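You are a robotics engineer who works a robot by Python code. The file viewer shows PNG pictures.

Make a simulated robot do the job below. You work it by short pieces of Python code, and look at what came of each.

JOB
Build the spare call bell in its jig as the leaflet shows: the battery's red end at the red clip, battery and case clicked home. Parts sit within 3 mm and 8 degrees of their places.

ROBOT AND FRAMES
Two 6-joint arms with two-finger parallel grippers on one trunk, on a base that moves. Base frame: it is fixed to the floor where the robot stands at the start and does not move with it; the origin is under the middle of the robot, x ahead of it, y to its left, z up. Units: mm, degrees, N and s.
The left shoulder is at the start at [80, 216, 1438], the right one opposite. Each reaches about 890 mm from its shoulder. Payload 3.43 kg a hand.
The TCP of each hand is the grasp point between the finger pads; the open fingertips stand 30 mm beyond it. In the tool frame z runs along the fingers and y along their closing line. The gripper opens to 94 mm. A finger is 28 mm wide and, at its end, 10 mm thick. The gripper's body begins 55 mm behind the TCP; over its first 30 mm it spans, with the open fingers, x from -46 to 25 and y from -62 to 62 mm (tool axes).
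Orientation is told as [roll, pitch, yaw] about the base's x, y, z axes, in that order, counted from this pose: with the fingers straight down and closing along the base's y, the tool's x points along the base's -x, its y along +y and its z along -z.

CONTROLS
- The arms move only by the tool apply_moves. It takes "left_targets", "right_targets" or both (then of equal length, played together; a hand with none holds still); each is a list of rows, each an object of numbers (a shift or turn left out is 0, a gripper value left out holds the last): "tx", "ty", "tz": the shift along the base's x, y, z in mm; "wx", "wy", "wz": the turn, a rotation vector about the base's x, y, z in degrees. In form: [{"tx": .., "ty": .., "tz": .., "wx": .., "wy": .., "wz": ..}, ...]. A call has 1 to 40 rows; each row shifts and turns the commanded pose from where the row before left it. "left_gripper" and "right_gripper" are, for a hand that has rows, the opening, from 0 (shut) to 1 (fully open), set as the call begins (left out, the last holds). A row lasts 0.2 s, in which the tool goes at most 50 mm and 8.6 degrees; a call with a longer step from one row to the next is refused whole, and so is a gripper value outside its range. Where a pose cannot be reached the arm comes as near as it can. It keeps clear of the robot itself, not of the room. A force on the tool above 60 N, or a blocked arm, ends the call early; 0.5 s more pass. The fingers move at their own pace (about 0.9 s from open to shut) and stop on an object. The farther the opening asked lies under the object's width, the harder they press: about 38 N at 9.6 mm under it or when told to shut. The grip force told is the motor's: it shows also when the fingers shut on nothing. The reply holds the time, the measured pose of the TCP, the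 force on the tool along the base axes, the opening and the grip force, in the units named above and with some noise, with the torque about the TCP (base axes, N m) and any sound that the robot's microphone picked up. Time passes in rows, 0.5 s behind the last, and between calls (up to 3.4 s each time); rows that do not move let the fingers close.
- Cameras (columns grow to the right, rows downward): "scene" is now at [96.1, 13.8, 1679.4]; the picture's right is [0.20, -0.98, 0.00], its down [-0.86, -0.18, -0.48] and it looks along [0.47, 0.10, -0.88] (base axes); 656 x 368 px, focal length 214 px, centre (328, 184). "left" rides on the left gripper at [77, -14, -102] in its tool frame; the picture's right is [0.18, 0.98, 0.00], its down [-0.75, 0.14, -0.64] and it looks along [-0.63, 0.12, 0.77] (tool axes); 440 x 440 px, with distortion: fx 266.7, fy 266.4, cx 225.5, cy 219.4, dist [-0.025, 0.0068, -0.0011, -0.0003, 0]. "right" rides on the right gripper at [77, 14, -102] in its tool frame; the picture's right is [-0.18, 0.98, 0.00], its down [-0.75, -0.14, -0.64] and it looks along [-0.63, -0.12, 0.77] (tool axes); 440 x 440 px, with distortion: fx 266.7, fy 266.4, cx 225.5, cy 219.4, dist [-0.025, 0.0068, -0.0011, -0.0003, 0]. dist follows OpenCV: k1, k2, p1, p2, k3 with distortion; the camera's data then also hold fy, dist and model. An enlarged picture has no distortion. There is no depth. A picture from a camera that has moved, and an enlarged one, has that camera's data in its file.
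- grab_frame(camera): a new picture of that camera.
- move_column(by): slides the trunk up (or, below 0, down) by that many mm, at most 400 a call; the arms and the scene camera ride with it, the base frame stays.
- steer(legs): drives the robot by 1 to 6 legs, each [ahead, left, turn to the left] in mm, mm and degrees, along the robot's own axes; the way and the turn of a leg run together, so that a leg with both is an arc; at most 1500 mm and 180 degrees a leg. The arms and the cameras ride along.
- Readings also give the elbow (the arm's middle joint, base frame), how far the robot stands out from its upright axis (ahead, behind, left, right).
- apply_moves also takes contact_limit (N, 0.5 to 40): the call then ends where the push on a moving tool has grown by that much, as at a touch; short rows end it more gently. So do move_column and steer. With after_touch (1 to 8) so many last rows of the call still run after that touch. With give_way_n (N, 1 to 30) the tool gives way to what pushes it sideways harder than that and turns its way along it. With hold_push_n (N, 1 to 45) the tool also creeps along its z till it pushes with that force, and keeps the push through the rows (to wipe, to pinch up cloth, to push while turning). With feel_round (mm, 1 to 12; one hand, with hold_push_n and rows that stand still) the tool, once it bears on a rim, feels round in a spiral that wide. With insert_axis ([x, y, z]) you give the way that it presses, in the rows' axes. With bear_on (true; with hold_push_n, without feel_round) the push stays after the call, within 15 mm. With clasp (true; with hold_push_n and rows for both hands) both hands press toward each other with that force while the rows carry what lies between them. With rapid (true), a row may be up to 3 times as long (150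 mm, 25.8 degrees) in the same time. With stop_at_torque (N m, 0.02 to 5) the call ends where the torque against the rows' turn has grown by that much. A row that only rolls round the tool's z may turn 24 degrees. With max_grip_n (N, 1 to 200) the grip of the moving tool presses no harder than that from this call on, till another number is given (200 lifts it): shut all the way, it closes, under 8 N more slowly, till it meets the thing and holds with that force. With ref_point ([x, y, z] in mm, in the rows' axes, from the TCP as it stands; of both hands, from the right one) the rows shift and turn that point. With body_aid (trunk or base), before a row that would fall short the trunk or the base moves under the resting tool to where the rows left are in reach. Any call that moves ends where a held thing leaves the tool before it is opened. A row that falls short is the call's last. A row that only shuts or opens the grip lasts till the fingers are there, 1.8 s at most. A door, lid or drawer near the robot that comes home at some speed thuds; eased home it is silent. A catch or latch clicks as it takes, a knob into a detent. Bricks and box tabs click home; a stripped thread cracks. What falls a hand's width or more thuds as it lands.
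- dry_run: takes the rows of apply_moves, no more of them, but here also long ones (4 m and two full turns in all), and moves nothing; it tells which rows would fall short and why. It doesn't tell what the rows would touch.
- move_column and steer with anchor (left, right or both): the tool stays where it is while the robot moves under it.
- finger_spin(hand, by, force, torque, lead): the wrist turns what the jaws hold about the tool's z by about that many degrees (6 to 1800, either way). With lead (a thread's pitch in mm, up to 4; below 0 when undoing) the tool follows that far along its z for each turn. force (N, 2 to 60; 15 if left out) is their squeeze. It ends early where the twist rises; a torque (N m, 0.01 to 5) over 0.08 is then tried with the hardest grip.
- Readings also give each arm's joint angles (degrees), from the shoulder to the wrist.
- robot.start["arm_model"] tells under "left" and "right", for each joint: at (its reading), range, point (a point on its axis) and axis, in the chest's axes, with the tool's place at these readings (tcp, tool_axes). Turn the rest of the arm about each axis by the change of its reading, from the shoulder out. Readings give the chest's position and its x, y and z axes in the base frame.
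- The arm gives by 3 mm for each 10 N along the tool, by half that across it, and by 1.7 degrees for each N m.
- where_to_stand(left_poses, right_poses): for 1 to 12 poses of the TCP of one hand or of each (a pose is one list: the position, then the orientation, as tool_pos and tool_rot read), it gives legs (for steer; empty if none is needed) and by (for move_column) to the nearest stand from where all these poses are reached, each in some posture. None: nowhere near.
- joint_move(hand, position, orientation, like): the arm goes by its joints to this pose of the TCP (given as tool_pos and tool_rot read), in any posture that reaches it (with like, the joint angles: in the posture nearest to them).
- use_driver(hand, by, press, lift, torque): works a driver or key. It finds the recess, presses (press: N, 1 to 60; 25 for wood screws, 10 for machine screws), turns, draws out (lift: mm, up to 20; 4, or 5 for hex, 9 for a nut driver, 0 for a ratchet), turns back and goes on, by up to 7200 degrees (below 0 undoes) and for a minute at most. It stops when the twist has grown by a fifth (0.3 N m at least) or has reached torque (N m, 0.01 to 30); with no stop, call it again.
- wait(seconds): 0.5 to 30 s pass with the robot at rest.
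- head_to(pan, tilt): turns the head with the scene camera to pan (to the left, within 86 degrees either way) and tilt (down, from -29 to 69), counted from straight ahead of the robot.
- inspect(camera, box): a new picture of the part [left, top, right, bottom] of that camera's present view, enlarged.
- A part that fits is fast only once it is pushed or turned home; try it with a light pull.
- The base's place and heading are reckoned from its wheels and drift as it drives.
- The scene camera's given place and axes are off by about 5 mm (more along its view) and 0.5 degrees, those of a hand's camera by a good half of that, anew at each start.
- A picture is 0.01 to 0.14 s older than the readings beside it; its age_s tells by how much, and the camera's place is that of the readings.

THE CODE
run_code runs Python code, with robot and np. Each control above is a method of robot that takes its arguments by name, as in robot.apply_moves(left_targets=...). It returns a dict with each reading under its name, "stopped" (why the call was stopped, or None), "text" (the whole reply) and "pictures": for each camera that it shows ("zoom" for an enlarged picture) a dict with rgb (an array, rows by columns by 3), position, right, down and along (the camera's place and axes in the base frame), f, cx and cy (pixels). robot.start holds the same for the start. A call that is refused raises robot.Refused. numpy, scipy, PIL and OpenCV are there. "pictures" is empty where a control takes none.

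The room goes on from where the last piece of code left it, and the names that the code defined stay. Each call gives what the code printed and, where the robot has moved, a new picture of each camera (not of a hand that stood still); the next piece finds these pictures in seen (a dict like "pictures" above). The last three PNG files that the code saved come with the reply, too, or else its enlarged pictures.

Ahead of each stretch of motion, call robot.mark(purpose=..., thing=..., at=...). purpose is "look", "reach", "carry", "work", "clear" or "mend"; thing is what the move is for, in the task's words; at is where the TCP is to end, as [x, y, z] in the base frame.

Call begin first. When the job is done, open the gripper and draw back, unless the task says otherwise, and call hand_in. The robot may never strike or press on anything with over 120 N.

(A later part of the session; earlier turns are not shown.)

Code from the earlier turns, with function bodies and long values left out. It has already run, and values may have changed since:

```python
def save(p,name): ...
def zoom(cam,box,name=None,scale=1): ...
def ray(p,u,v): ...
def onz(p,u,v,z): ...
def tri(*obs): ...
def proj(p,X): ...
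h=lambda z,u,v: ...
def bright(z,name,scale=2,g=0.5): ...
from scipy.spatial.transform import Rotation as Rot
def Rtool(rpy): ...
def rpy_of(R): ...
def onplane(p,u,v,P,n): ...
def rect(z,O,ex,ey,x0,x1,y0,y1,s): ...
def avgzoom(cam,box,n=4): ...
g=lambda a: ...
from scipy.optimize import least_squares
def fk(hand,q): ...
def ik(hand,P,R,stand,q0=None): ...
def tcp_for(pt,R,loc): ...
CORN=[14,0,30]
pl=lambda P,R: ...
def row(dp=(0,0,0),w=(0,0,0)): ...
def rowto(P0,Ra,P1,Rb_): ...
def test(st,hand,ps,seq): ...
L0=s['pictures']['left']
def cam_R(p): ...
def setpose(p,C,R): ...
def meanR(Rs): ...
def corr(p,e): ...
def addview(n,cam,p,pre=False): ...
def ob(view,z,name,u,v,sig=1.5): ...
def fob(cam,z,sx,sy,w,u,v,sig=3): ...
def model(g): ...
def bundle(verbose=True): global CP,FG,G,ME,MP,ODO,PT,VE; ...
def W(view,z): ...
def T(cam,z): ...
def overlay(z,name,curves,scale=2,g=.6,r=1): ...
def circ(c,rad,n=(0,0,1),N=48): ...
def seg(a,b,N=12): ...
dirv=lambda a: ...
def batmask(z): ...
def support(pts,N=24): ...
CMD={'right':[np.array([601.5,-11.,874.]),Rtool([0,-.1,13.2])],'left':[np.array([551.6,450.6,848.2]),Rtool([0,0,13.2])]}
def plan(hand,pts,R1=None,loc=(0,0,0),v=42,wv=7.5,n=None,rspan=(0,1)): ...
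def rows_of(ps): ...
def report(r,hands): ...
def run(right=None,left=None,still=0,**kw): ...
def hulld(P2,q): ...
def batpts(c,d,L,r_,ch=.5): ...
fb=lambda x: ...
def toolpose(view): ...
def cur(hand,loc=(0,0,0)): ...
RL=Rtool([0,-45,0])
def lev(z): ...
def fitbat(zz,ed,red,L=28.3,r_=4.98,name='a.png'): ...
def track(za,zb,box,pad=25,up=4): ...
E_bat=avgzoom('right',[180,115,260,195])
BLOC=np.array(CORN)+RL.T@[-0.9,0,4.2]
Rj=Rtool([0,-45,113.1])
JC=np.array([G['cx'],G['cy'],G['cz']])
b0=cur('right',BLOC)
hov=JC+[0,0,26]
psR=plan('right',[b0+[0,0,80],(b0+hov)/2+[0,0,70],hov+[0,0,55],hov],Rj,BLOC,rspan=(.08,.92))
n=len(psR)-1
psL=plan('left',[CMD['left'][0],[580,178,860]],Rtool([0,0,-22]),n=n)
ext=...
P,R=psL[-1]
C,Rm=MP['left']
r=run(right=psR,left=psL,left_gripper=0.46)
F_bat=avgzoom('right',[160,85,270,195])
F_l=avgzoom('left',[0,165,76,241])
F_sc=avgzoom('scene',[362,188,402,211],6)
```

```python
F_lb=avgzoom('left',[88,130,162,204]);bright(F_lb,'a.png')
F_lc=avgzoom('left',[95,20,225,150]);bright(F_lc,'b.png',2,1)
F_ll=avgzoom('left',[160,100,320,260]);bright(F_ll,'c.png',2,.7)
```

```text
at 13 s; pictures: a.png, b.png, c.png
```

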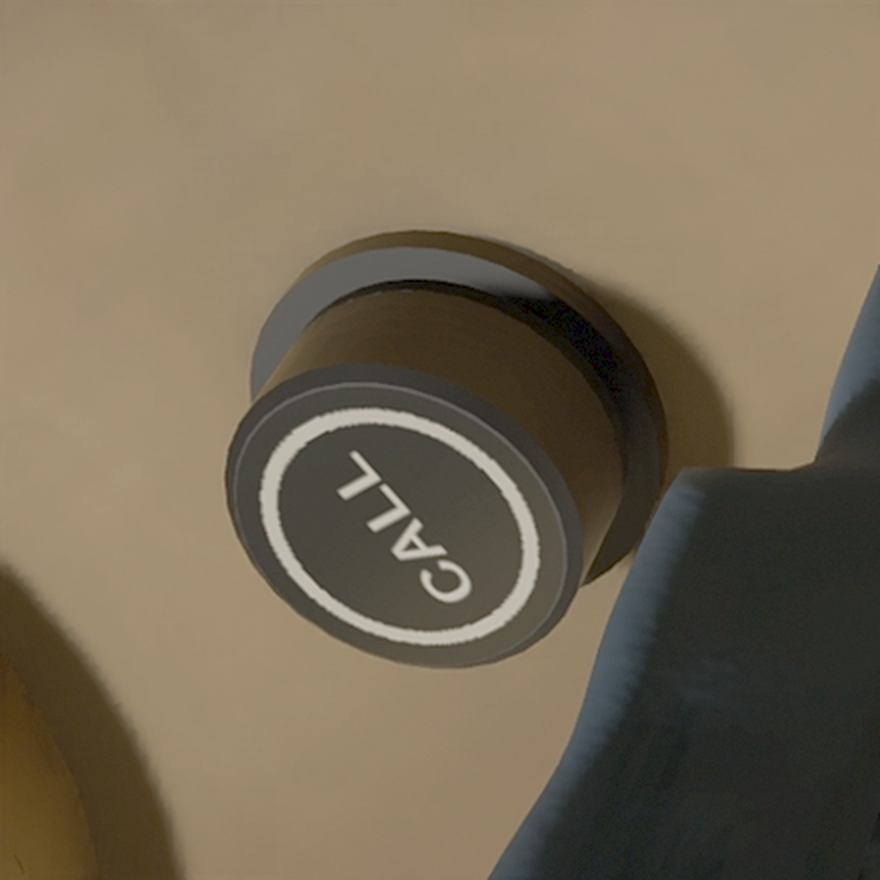

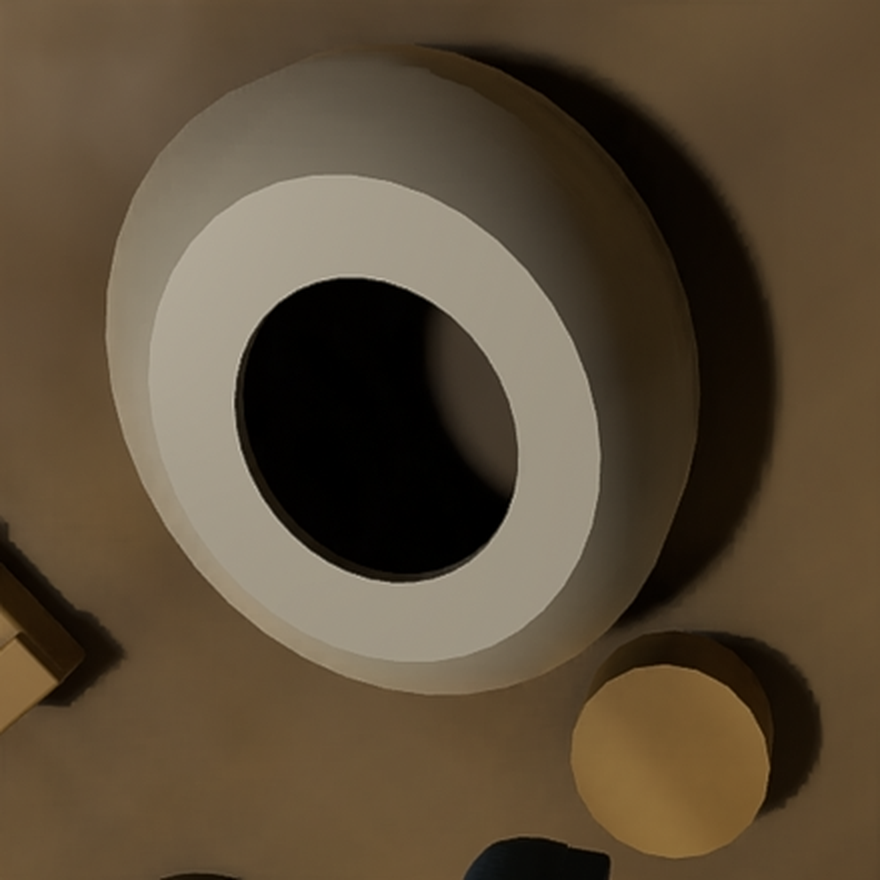

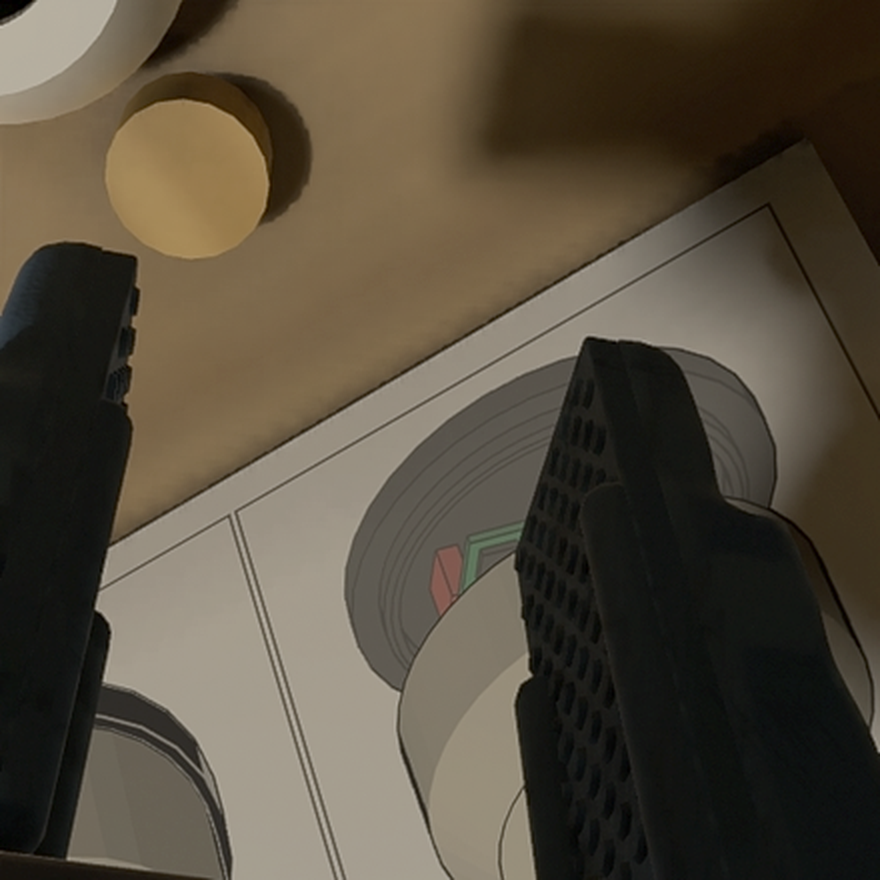

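```python
addview('RF','right',F_bat);addview('LF','left',F_l)
for k,uv,sg in (('pinF',(227,519),1.5),('postF',(216,425),2.5),('postN',(679,507),2),('red',(418,342),2),('gN',(550,346),2.5),('gF',(356,383),3),('lf',(37,806),2)): ob('RF',F_bat,k,*uv,sg)
for k,uv,sg in (('pinN',(229,433),1),('postN',(271,390),1.5),('grey',(472,470),2),('gN',(319,466),2.5),('gF',(470,571),2.5)): ob('LF',F_l,k,*uv,sg)
ob('LF',F_lb,'btn',401,529,2);ob('LF',F_lc,'case',379,435,3);ob('LF',F_lc,'cyl',671,764,2)
ob('LF',F_ll,'lf',233.5,513.5);ob('LF',F_ll,'lf0',769,205);ob('LF',F_ll,'lfc',806,140)
fob('left',F_ll,1,-1,42.8,139,255,2);fob('left',F_ll,1,1,42.8,586,336,2)
bundle()
JC=np.array([G['cx'],G['cy'],G['cz']]);JX=dirv(G['yaw']);JY=dirv(G['yaw']+90);JR=np.stack([JX,JY,[0,0,1]],1)
def fit2(zr_,edr,red,zl_,edl,blue,L=None):
    def ax(x): return JR@Rot.from_euler('yz',[x[3],x[4]],degrees=True).apply([1,0,0])
    c=lambda x:JC+JR@x[:3]
    f1=lambda x:batpts(c(x),ax(x),x[5],x[6])
    f2=lambda x,sg:circ(c(x)+sg*ax(x)*(x[5]/2-.5),x[6],ax(x))
    A=lambda e:np.array(e)/2
    so=least_squares(lambda x:np.r_[hulld(proj(zr_,f1(x)),A(edr)),hulld(proj(zr_,f2(x,1)),A(red)),hulld(proj(zl_,f1(x)),A(edl)),hulld(proj(zl_,f2(x,-1)),A(blue)),0 if L is None else 50*(x[5]-L)],[0,0,20,0,0,28,5])
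    print('bat in jig frame',so.x,np.abs(so.fun).max());return so.x,f1(so.x)
zr_,zl_=W('RF',F_bat),W('LF',F_l)
edr=[(365,575),(378,525),(412,493),(455,484),(495,497),(520,528),(546,590),(520,743),(490,743),(460,729),(430,690),(385,620)];red=[(385,620),(410,640),(440,646),(480,636),(512,610),(528,565)]
edl=[(300,562),(322,540),(355,531),(400,545),(432,575),(441,603),(430,632),(350,690),(225,785),(190,790),(250,593)];blue=[(299,575),(310,606),(340,635),(385,648),(420,640)]
x,pts=fit2(zr_,edr,red,zl_,edl,blue);XF=x
def box(c,sx,sy,z0,z1):
    cs=[JC+JR@[c[0]+a*sx/2,c[1]+b*sy/2,z1] for a,b in ((1,1),(1,-1),(-1,-1),(-1,1),(1,1))]
    return np.vstack([seg(a,b,6) for a,b in zip(cs,cs[1:])])
def jigcurves():
    return [np.vstack([box((sg*G['xc'],0),3,8,0,G['hc']) for sg in (1,-1)]+[box((0,sg*G['yg']),6,2,0,G['hg']) for sg in (1,-1)]),np.vstack([circ(PT[k],3.25,N=20) for k in ('postN','postF')]+[circ(PT[k],.7,N=8) for k in ('pinN','pinF')])]
overlay(zr_,'a.png',[pts]+jigcurves(),g=.5);overlay(zl_,'b.png',[pts]+jigcurves(),g=.5)
P,R=toolpose('RF');print('corner in jig',JR.T@(P+R@CORN-JC),rpy_of(R),P)
```

```text
cost 49.2739109436238 93 13
{'cx': (621.7, 0.56), 'cy': (-15.13, 0.57), 'cz': (757.16, 0.73), 'yaw': (-66.84, 0.2), 'px': (13.5, 0.07), 'py': (13.6, 0.07), 'hpin': (17.75, 0.24), 'hpost': (12.02, 0.23), 'xc': (16.31, 0.07), 'hc': (9.99, 0.24), 'yg': (6.7, 0.06), 'hg': (4.42, 0.24)}
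right [ 1.44 -1.66 -1.05 -0.01 -0.08 -0.14] [0.34 0.47 0.55 0.13 0.12 0.07]
left [ 0.72  0.39  0.61  0.17  0.26 -0.11] [0.42 0.59 0.56 0.2  0.14 0.07]
scene [4.52 1.5  6.14 0.24 0.16 0.1 ] [2.71 2.92 2.09 0.19 0.17 0.11]
odo [-0.2   0.89  0.02] finger [13.75  0.86 29.85]
S0 [ 0.3   0.07  0.38 -0.01  0.06  0.04]
R0 [ 0.49  0.76 -0.99 -0.04  0.1   0.03]
L0 [-0.08 -0.39  0.02  0.02 -0.    0.02]
RA [ 0.6   0.53  1.1  -0.05  0.03 -0.1 ]
RB [-0.7  -0.27 -0.6   0.04 -0.06  0.04]
SB [-0.09  0.01 -0.05  0.02 -0.02  0.05]
RC [-1.26 -0.26  0.95  0.03 -0.09 -0.02]
SC [-0.   -0.01 -0.2   0.   -0.03 -0.09]
RF [ 0.25 -0.42 -0.69  0.03 -0.02 -0.03]
LF [ 1.37 -1.2  -1.39  0.03  0.04  0.03]
batred [468.89 182.76 744.03] [0.77 0.65 0.8 ]
btn [603.99  81.91 756.94] [0.56 0.57 0.69]
case [537.73 136.73 768.  ] [0.57 0.59 0.72]
cyl [581.97 153.15 751.21] [0.64 0.62 0.96]
hA [ 715.87 -179.95  738.94] [3.32 1.41 4.59]
hB [ 728.72 -143.89  740.08] [2.67 1.03 3.58]
lf [641.4  145.15 750.42] [0.63 0.62 0.78]
lf0 [602.43 237.64 750.47] [0.66 0.7  0.82]
lf2 [697.77   5.72 754.47] [2.85 0.67 4.27]
lf3 [ 757.97 -133.21  751.55] [2.49 0.96 3.04]
lfc [595.82 244.73 744.75] [0.66 0.71 0.82]
sw [ 721.31 -161.49  749.76] [2.84 1.16 3.8 ]
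tea [ 736.48 -191.21  744.21] [3.26 1.46 4.24]
bat in jig frame [-0.31  0.55 22.65 -0.43 -0.32 27.68  5.02] 2.5588961552832075
corner in jig [-1.6   0.56 18.97] [ -0.22 -45.   113.17] [625.93 -23.89 807.24]
at 13 s; pictures: a.png, b.png
```

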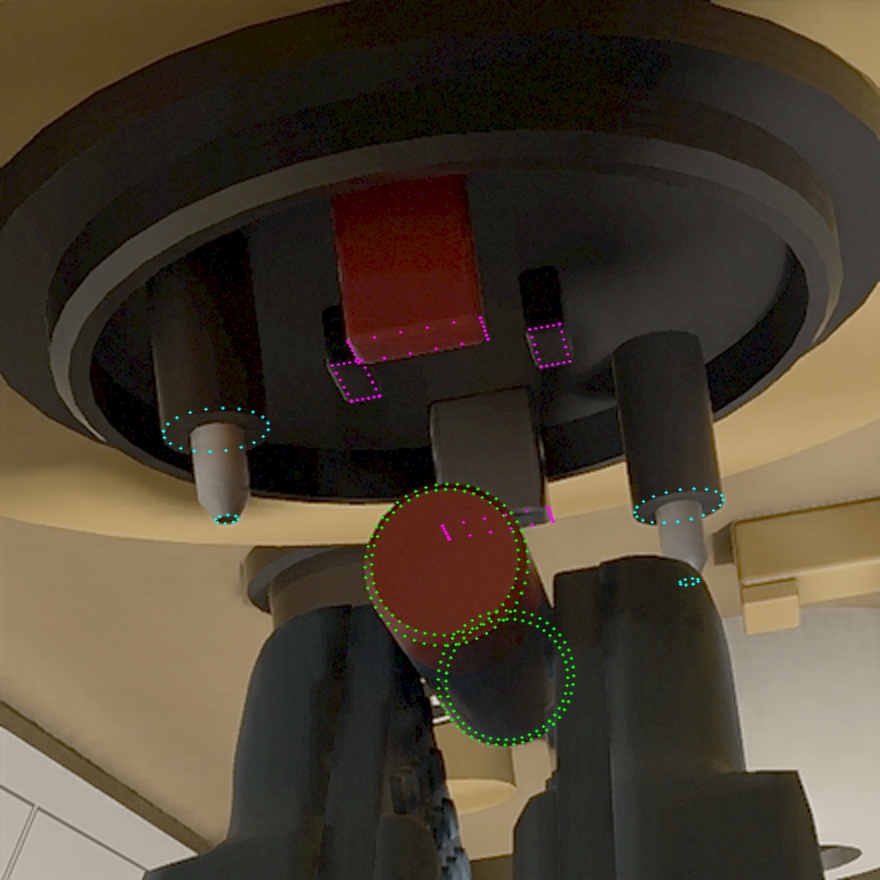

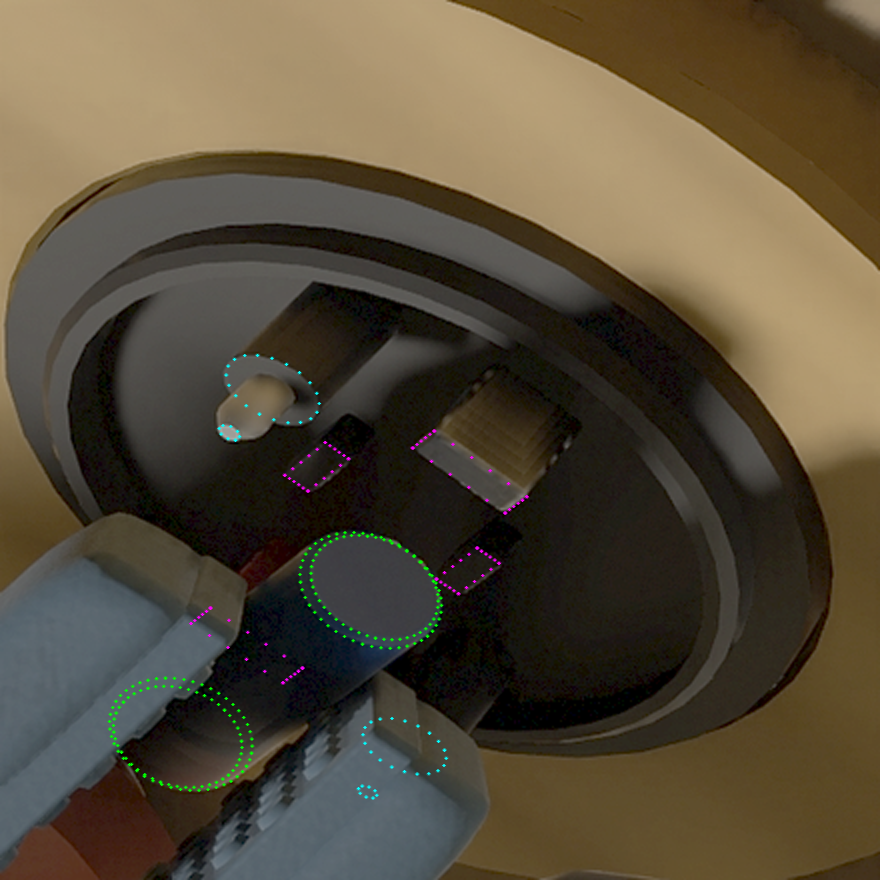

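```python
c0=cur('right');d=JR@[0.35,-0.55,0]
r=run(right=plan('right',[c0+d+[0,0,-3],c0+d+[0,0,-8],c0+d+[0,0,-12.4]],n=5),contact_limit=3);rG=r
G_bat=avgzoom('right',[160,85,270,195]);G_l=avgzoom('left',[0,165,76,241])
bright(G_bat,'a.png');overlay(W('LF',G_l),'b.png',[batpts(JC+[0,0,10.25],JX,27.7,5)]+jigcurves(),g=.5);
```

```text
t 14.7 stopped None trunk [-652.0, 188.0] chest [93.1, -4.4, 1320.1]
right [624.9, -24.4, 796.3] [-0.1, -45.0, 112.9] cmd [625.48 -24.93 796.87] [  0.  -45.  113.1] F [0.7, 0.6, 0.2] M [0.01, -0.01, -0.02] w 8.9 20.0 q [8.6, 17.7, 0.0, 71.0, 43.3, -101.8, -104.2]
  >> right joints allow a turn about the tool's z of: [270.0, -60.0]
at 15 s; pictures: scene, right, a.png, b.png
```

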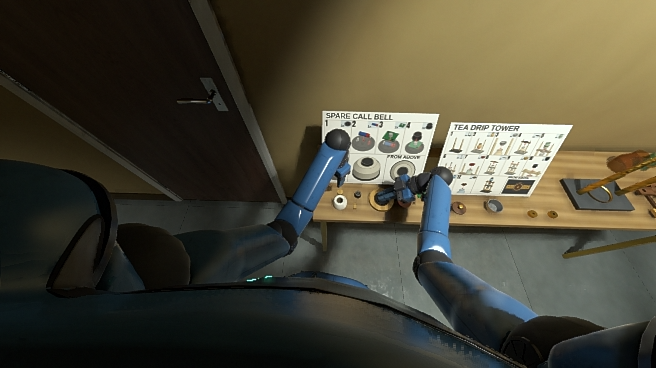

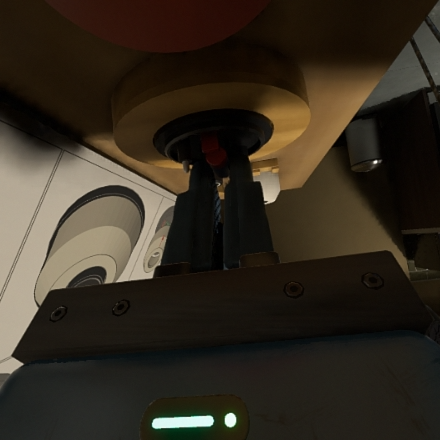

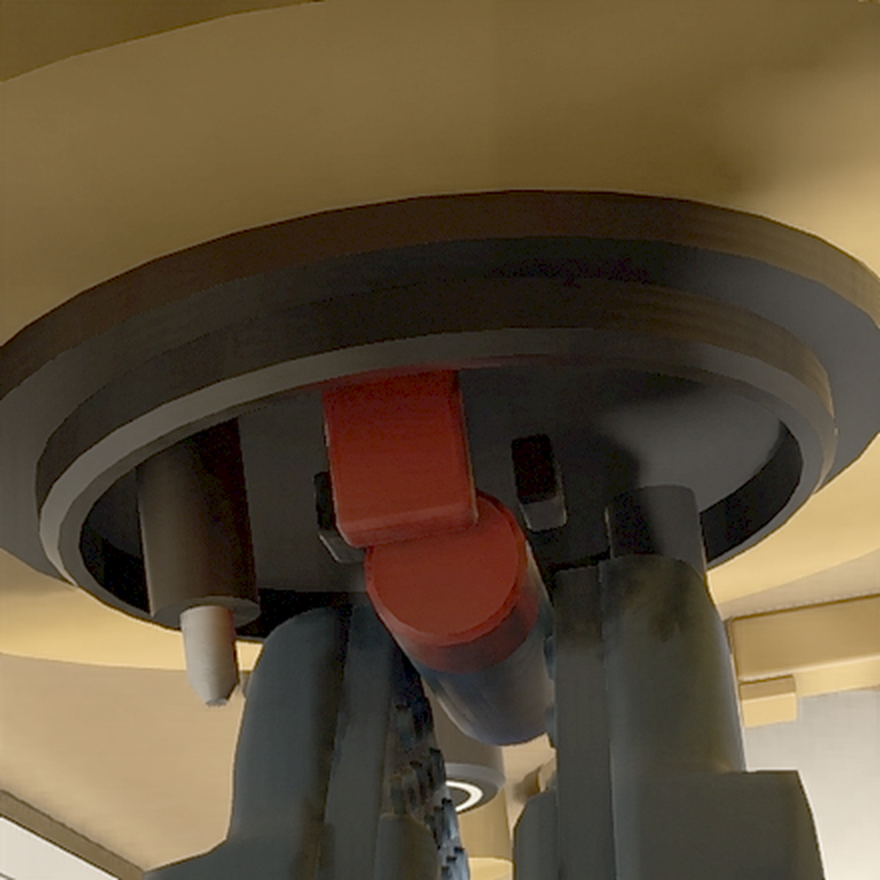

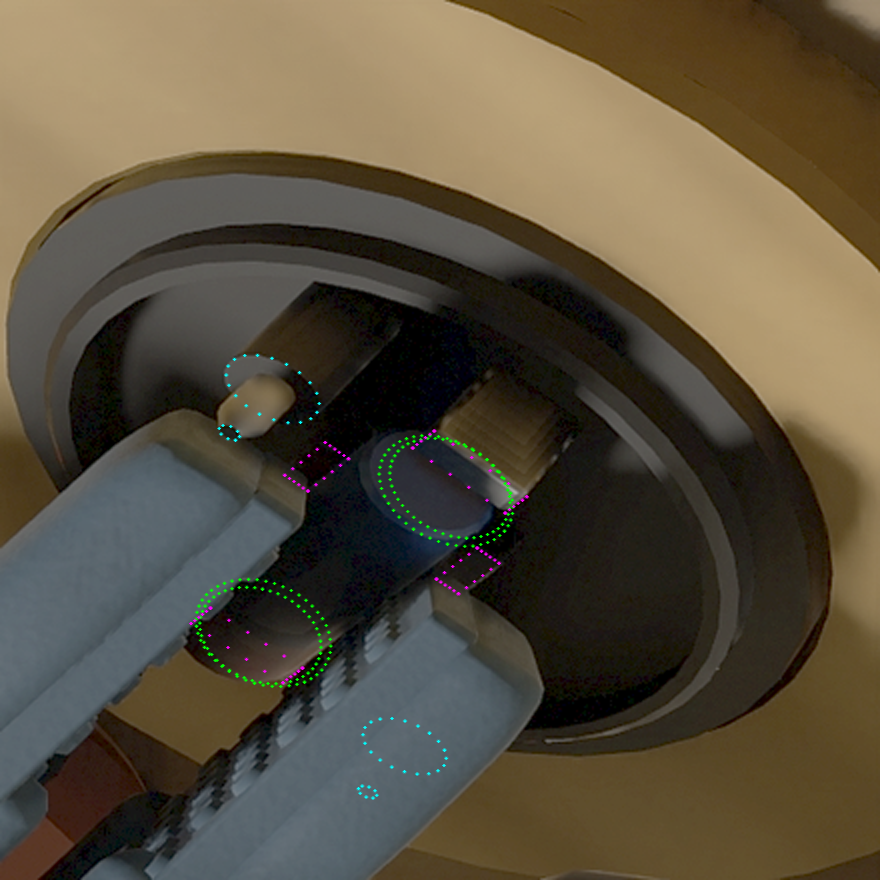

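```python
addview('RG','right',G_bat)
for k,uv,sg in (('pinF',(216,702),1.5),('postF',(205,610),2),('red',(408,528),2),('gN',(544,513),2.5)): ob('RG',G_bat,k,*uv,sg)
import io,contextlib
def qb():
    b=io.StringIO()
    with contextlib.redirect_stdout(b): bundle(False)
    print('\n'.join(l for l in b.getvalue().split('\n') if l.startswith(('cost','{','  big'))))
    global JC,JX,JY,JR
    JC=np.array([G['cx'],G['cy'],G['cz']]);JX=dirv(G['yaw']);JY=dirv(G['yaw']+90);JR=np.stack([JX,JY,[0,0,1]],1)
qb()
zr_,zl_=W('RG',G_bat),W('LF',G_l)
x,pts=fit2(zr_,edr,red,zl_,[(362,452),(385,433),(490,518),(290,675),(255,680),(205,660)],[(358,468),(372,502),(402,528),(445,539),(478,532)],L=27.7)
overlay(zr_,'a.png',[pts]+jigcurves(),g=.5);overlay(zl_,'b.png',[pts],g=.4)
P,R=toolpose('RG');print('corner in jig',JR.T@(P+R@CORN-JC),rpy_of(R),P)
```

```text
cost 52.082260809695384 97 13
{'cx': (621.42, 0.52), 'cy': (-15.46, 0.55), 'cz': (756.89, 0.67), 'yaw': (-66.85, 0.19), 'px': (13.51, 0.07), 'py': (13.6, 0.06), 'hpin': (17.78, 0.24), 'hpost': (12.0, 0.23), 'xc': (16.32, 0.07), 'hc': (10.02, 0.24), 'yg': (6.72, 0.06), 'hg': (4.44, 0.24)}
bat in jig frame [-0.63 -1.43 11.32 -0.16 -0.27 27.7   5.04] 1.7990612571279598
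corner in jig [-1.2  -1.48  7.85] [ -0.15 -44.99 113.03] [623.94 -25.38 795.85]
at 15 s; pictures: a.png, b.png
```

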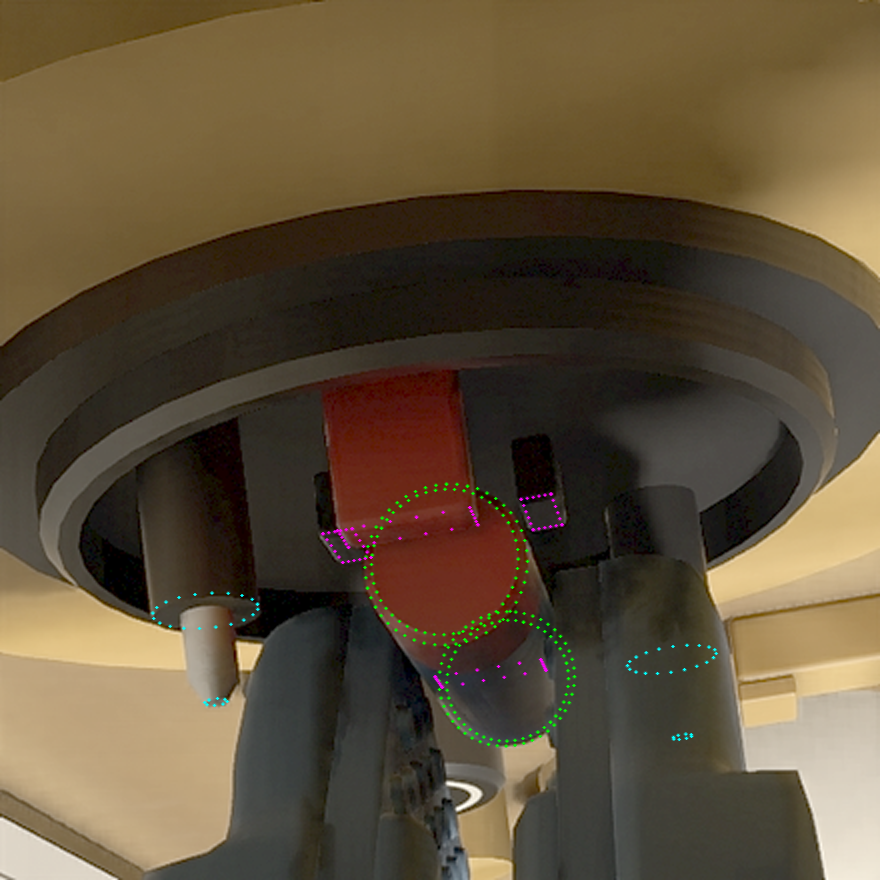

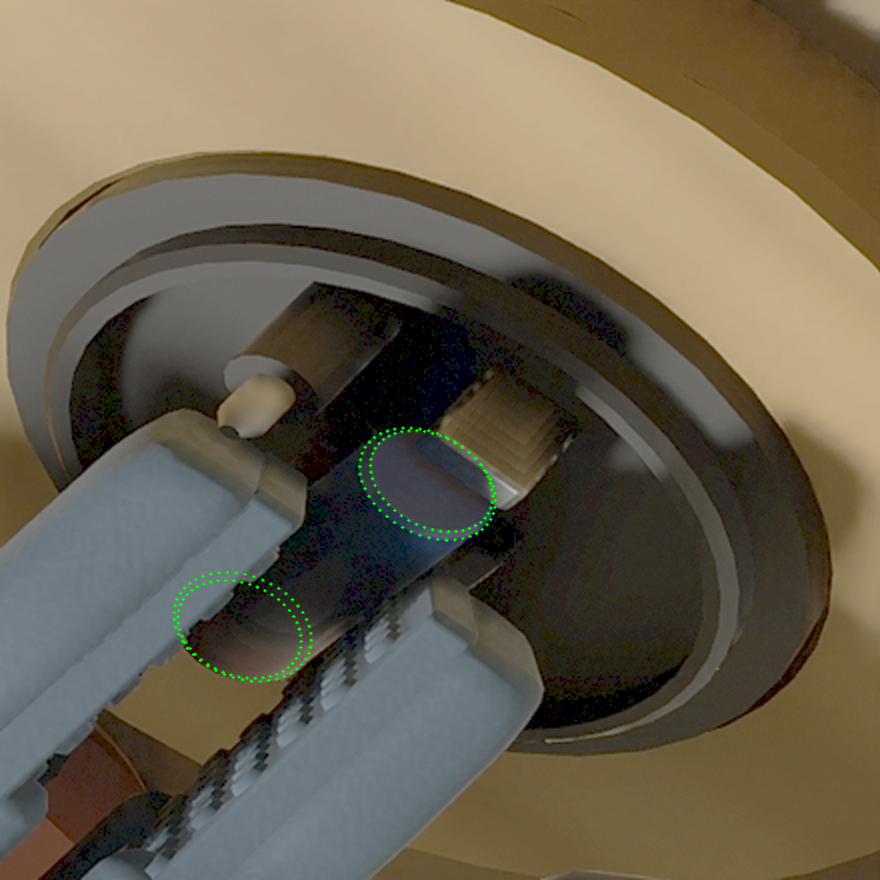

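```python
c0=cur('right');d=JR@[0.5,1.35,-2.1]
r=run(right=plan('right',[c0+d],n=2),contact_limit=3)
H_bat=avgzoom('right',[160,85,270,195]);H_l=avgzoom('left',[0,165,76,241])
bright(H_bat,'a.png');overlay(W('LF',H_l),'b.png',[batpts(JC+[0,0,9.2],JX,27.7,5)],g=.45);
```

```text
t 15.9 stopped stopped in row 2 (right hand): the force on the tool changed by as much as was asked; the commanded pose now lies on the row's line, as far along as the tool got trunk [-651.0, 189.0] chest [93.0, -4.3, 1320.0]
right [627.0, -25.5, 795.4] [-0.1, -45.1, 113.2] cmd [627.  -25.5 795.4] [  0.  -45.  113.1] F [-0.5, -0.1, 0.9] M [-0.02, 0.02, 0.02] w 8.9 19.3 q [8.7, 18.0, 0.0, 70.4, 43.3, -101.7, -104.5]
  >> right joints allow a turn about the tool's z of: [270.0, -60.0]
  >> stopped in row 2 (right hand): the force on the tool changed by as much as was asked; the commanded pose now lies on the row's line, as far along as the tool got
at 16 s; pictures: scene, a.png, b.png
```

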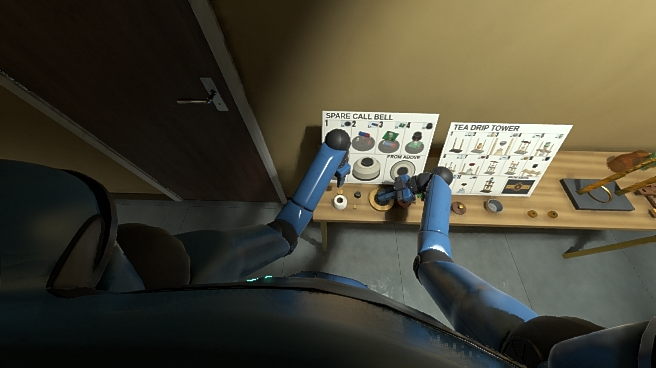

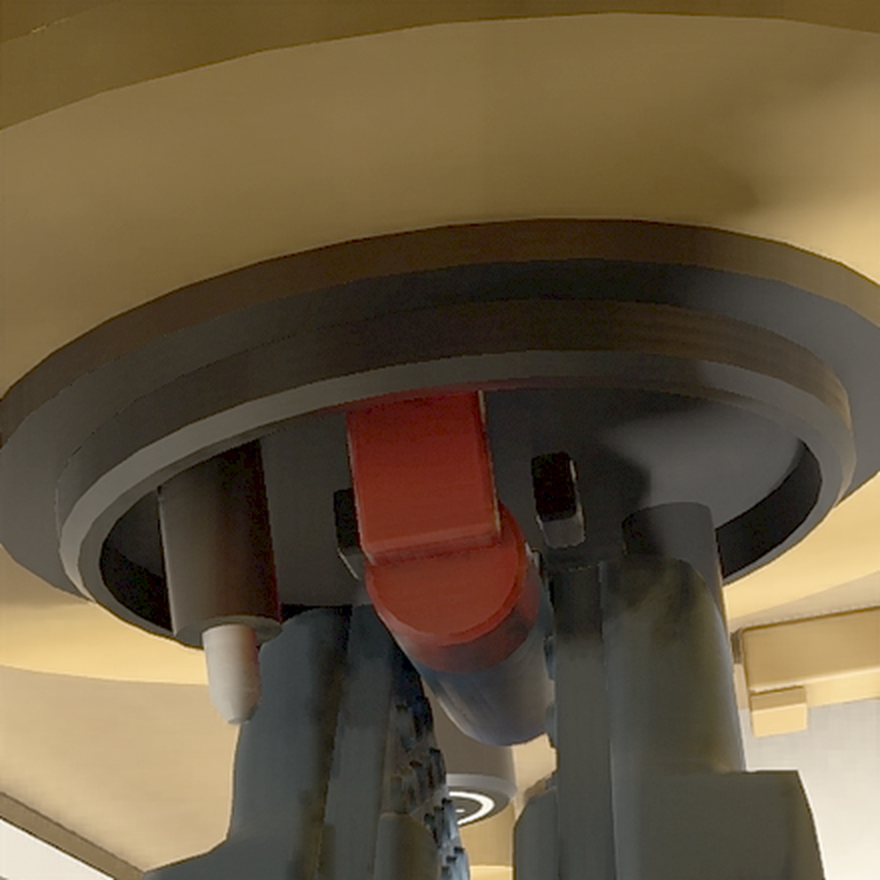

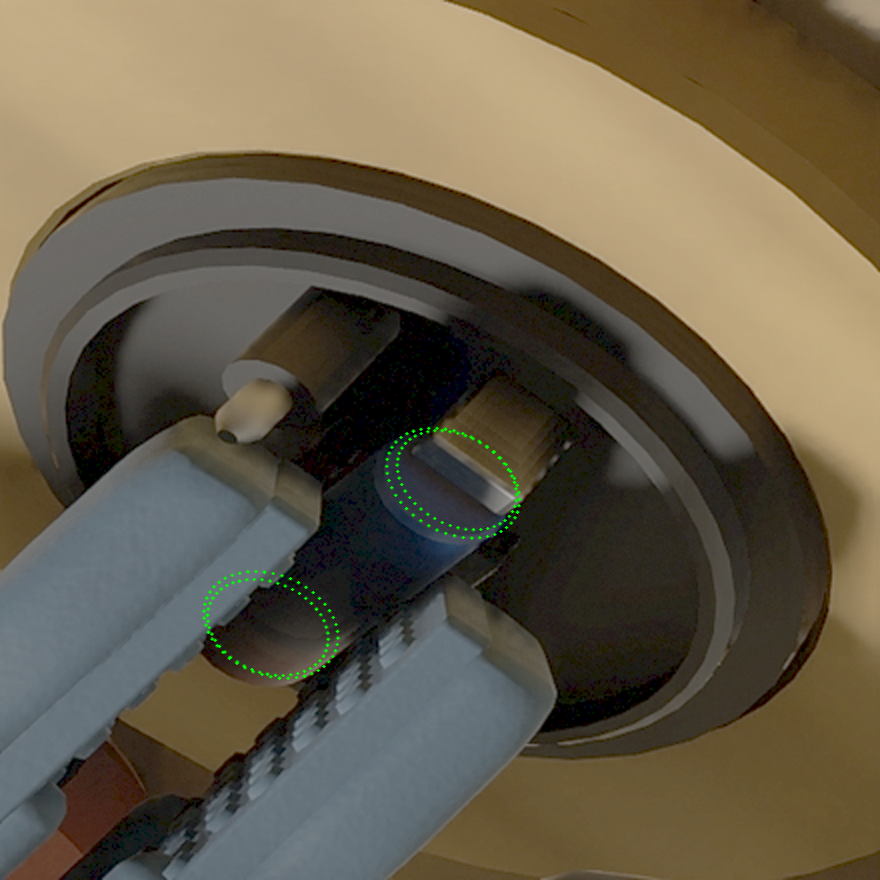

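```python
r=run(right=[CMD['right'],CMD['right']],right_gripper=0.15)
I_bat=avgzoom('right',[160,85,270,195]);I_l=avgzoom('left',[0,165,76,241])
bright(I_bat,'a.png');overlay(W('LF',I_l),'b.png',[batpts(JC+[0,0,5]+.5*JX,JX,27.7,5)],g=.45);
```

```text
t 16.4 stopped None trunk [-651.0, 189.0] chest [93.2, -4.4, 1320.0]
right [625.9, -25.1, 795.5] [-0.1, -45.1, 113.1] cmd [627.  -25.5 795.4] [  0.  -45.  113.1] F [0.6, -0.1, -0.2] M [0.01, 0.02, -0.01] w 13.9 0.1 q [8.8, 17.8, 0.0, 70.5, 43.3, -101.7, -104.5]
  >> left_mean force: [0.18, -0.18, -0.12]
  >> right_mean force: [0.28, 0.54, 0.78]
  >> right joints allow a turn about the tool's z of: [270.0, -60.0]
at 16 s; pictures: scene, right, a.png, b.png
```

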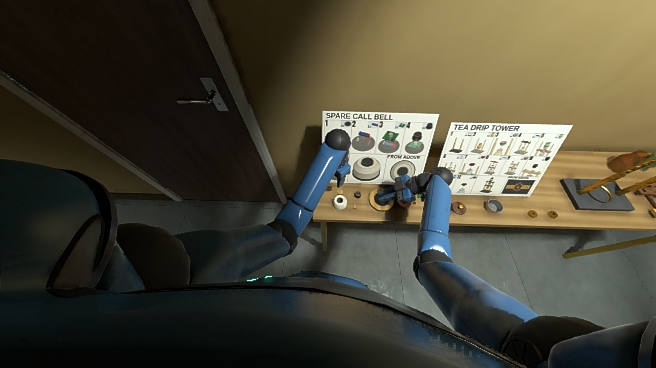

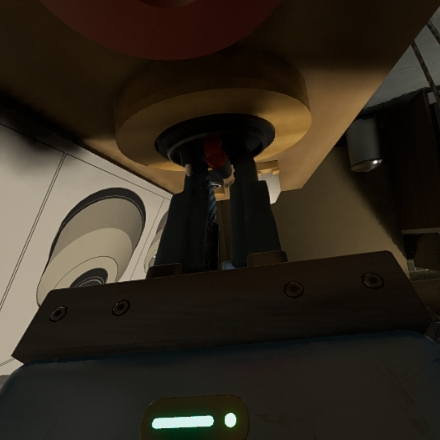

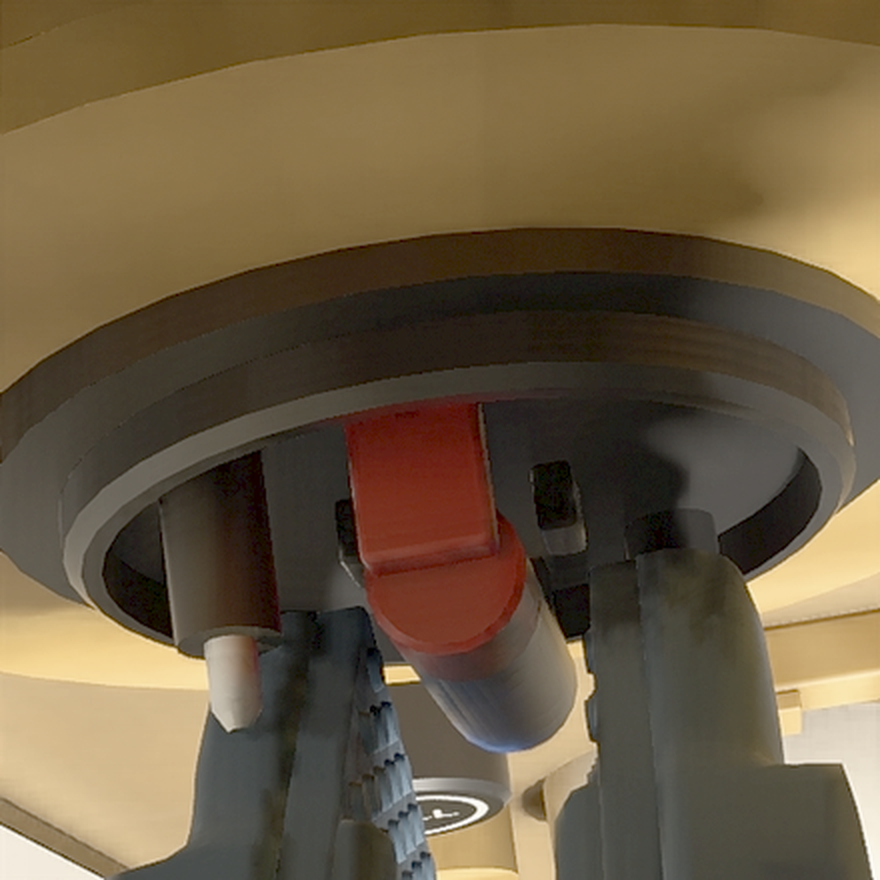

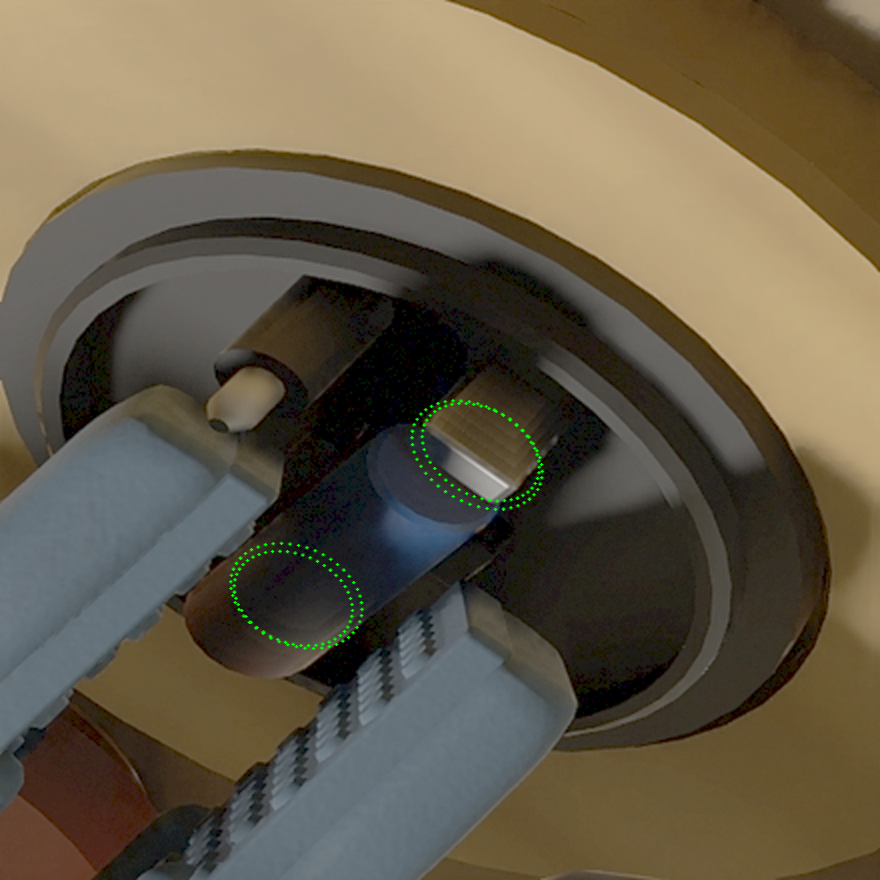

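```python
I_bat=avgzoom('right',[160,85,270,195]);I_l=avgzoom('left',[0,165,76,241]);I_sc=avgzoom('scene',[362,188,402,211],6)
bright(I_bat,'a.png');bright(I_l,'b.png');bright(I_sc,'c.png',2,.6)
```

```text
at 16 s; pictures: a.png, b.png, c.png
```

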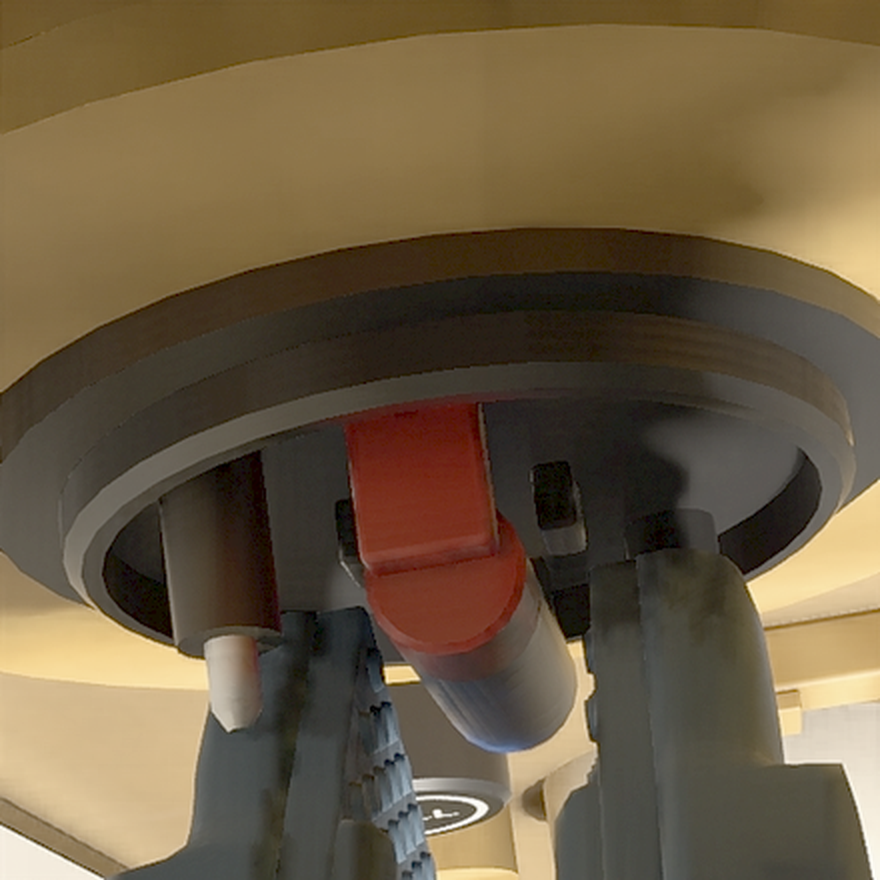

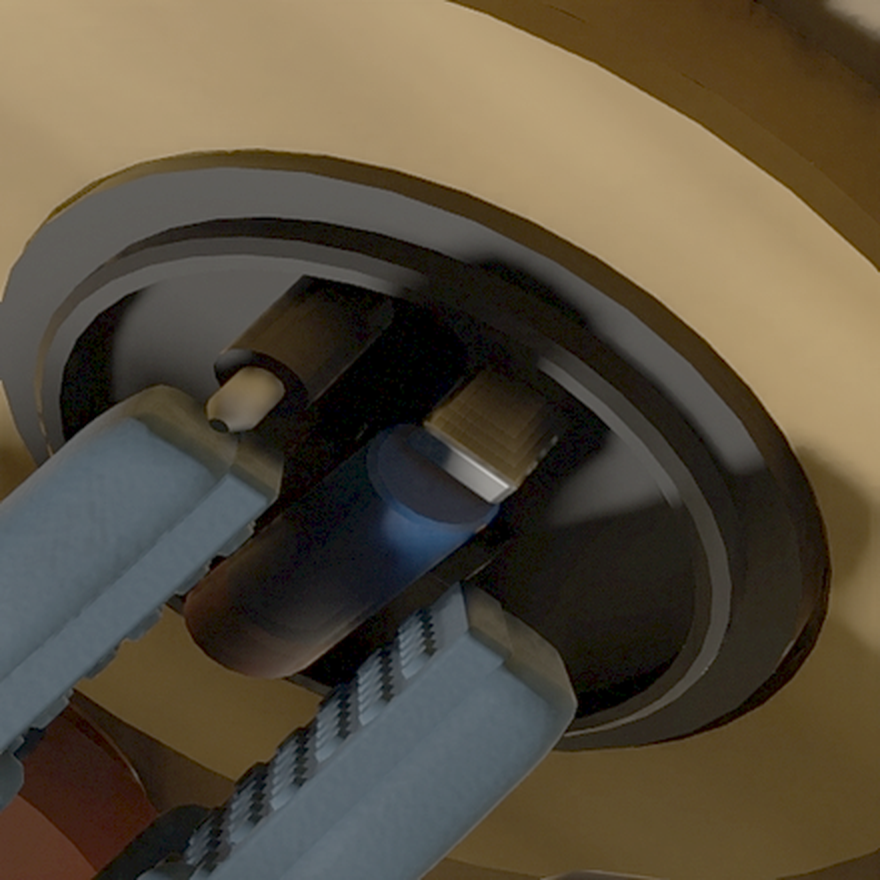

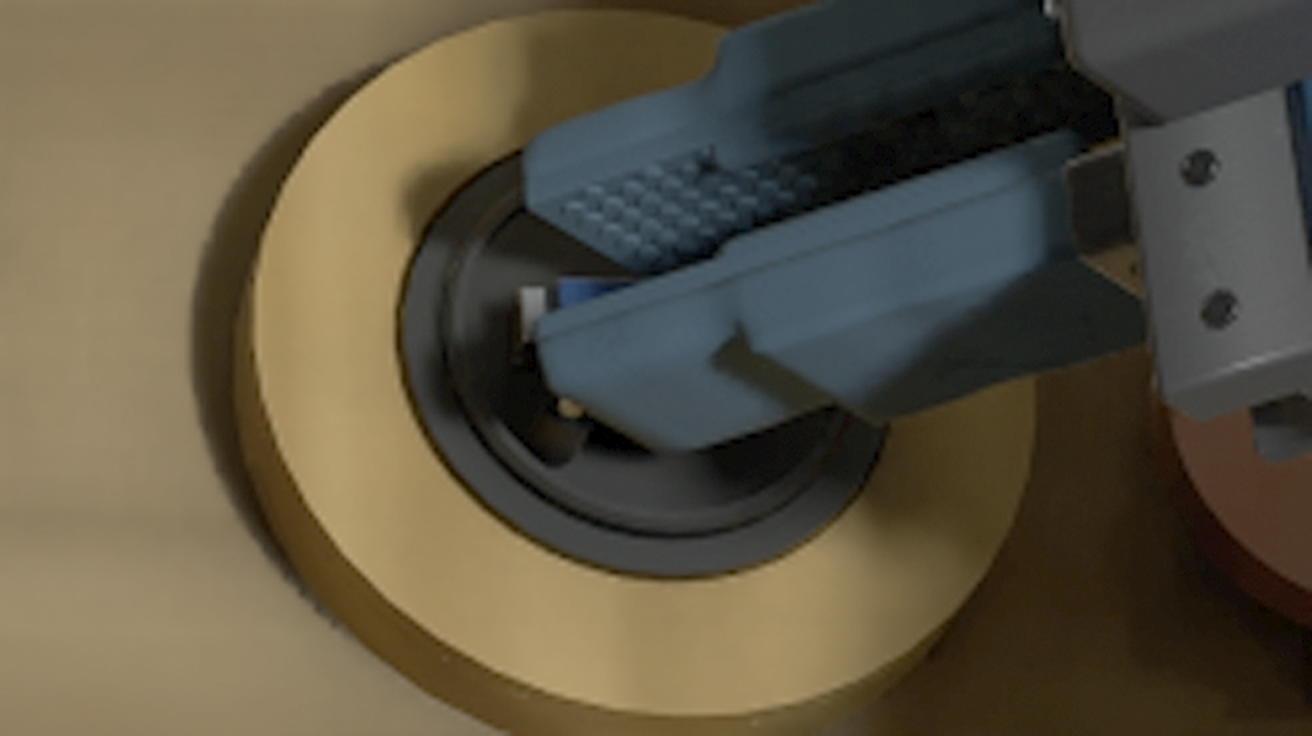

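```python
CMD['right'][0]=np.array([626.4,-25,795.6])
c0=cur('right')
robot.mark(purpose='work',thing='battery',at=[float(x) for x in c0+[0,0,3.5]])
r=run(right=plan('right',[c0+JR@[0.8,-0.6,11.5]],n=2))
r=run(right=[CMD['right'],CMD['right']],right_gripper=0,max_grip_n=200)
J_bat=avgzoom('right',[160,85,270,195],2);J_l=avgzoom('left',[0,165,76,241],2)
bright(J_bat,'a.png');bright(J_l,'b.png')
```

```text
t 17.2 stopped None trunk [-651.0, 189.0] chest [93.1, -4.4, 1320.1]
right [625.3, -25.1, 807.2] [-0.2, -44.9, 113.1] cmd [626.16 -25.97 807.1 ] [  0.  -45.  113.1] F [0.1, -0.3, -0.8] M [0.02, 0.02, -0.04] w 13.9 0.0 q [8.8, 17.6, 0.0, 73.0, 43.6, -103.3, -103.0]
  >> right joints allow a turn about the tool's z of: [270.0, -70.0]
t 17.9 stopped None trunk [-651.0, 189.0] chest [93.2, -4.3, 1320.1]
right [625.5, -25.0, 806.8] [-0.2, -44.9, 113.1] cmd [626.16 -25.97 807.1 ] [  0.  -45.  113.1] F [0.9, -0.1, -0.1] M [0.0, 0.03, 0.0] w 0.1 29.6 q [8.8, 17.6, 0.0, 72.8, 43.6, -103.2, -103.0]
  >> left_mean force: [-0.08, -0.11, 0.01]
  >> right_mean force: [-0.01, 0.02, 0.25]
  >> right joints allow a turn about the tool's z of: [270.0, -70.0]
at 18 s; pictures: scene, right, a.png, b.png
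```

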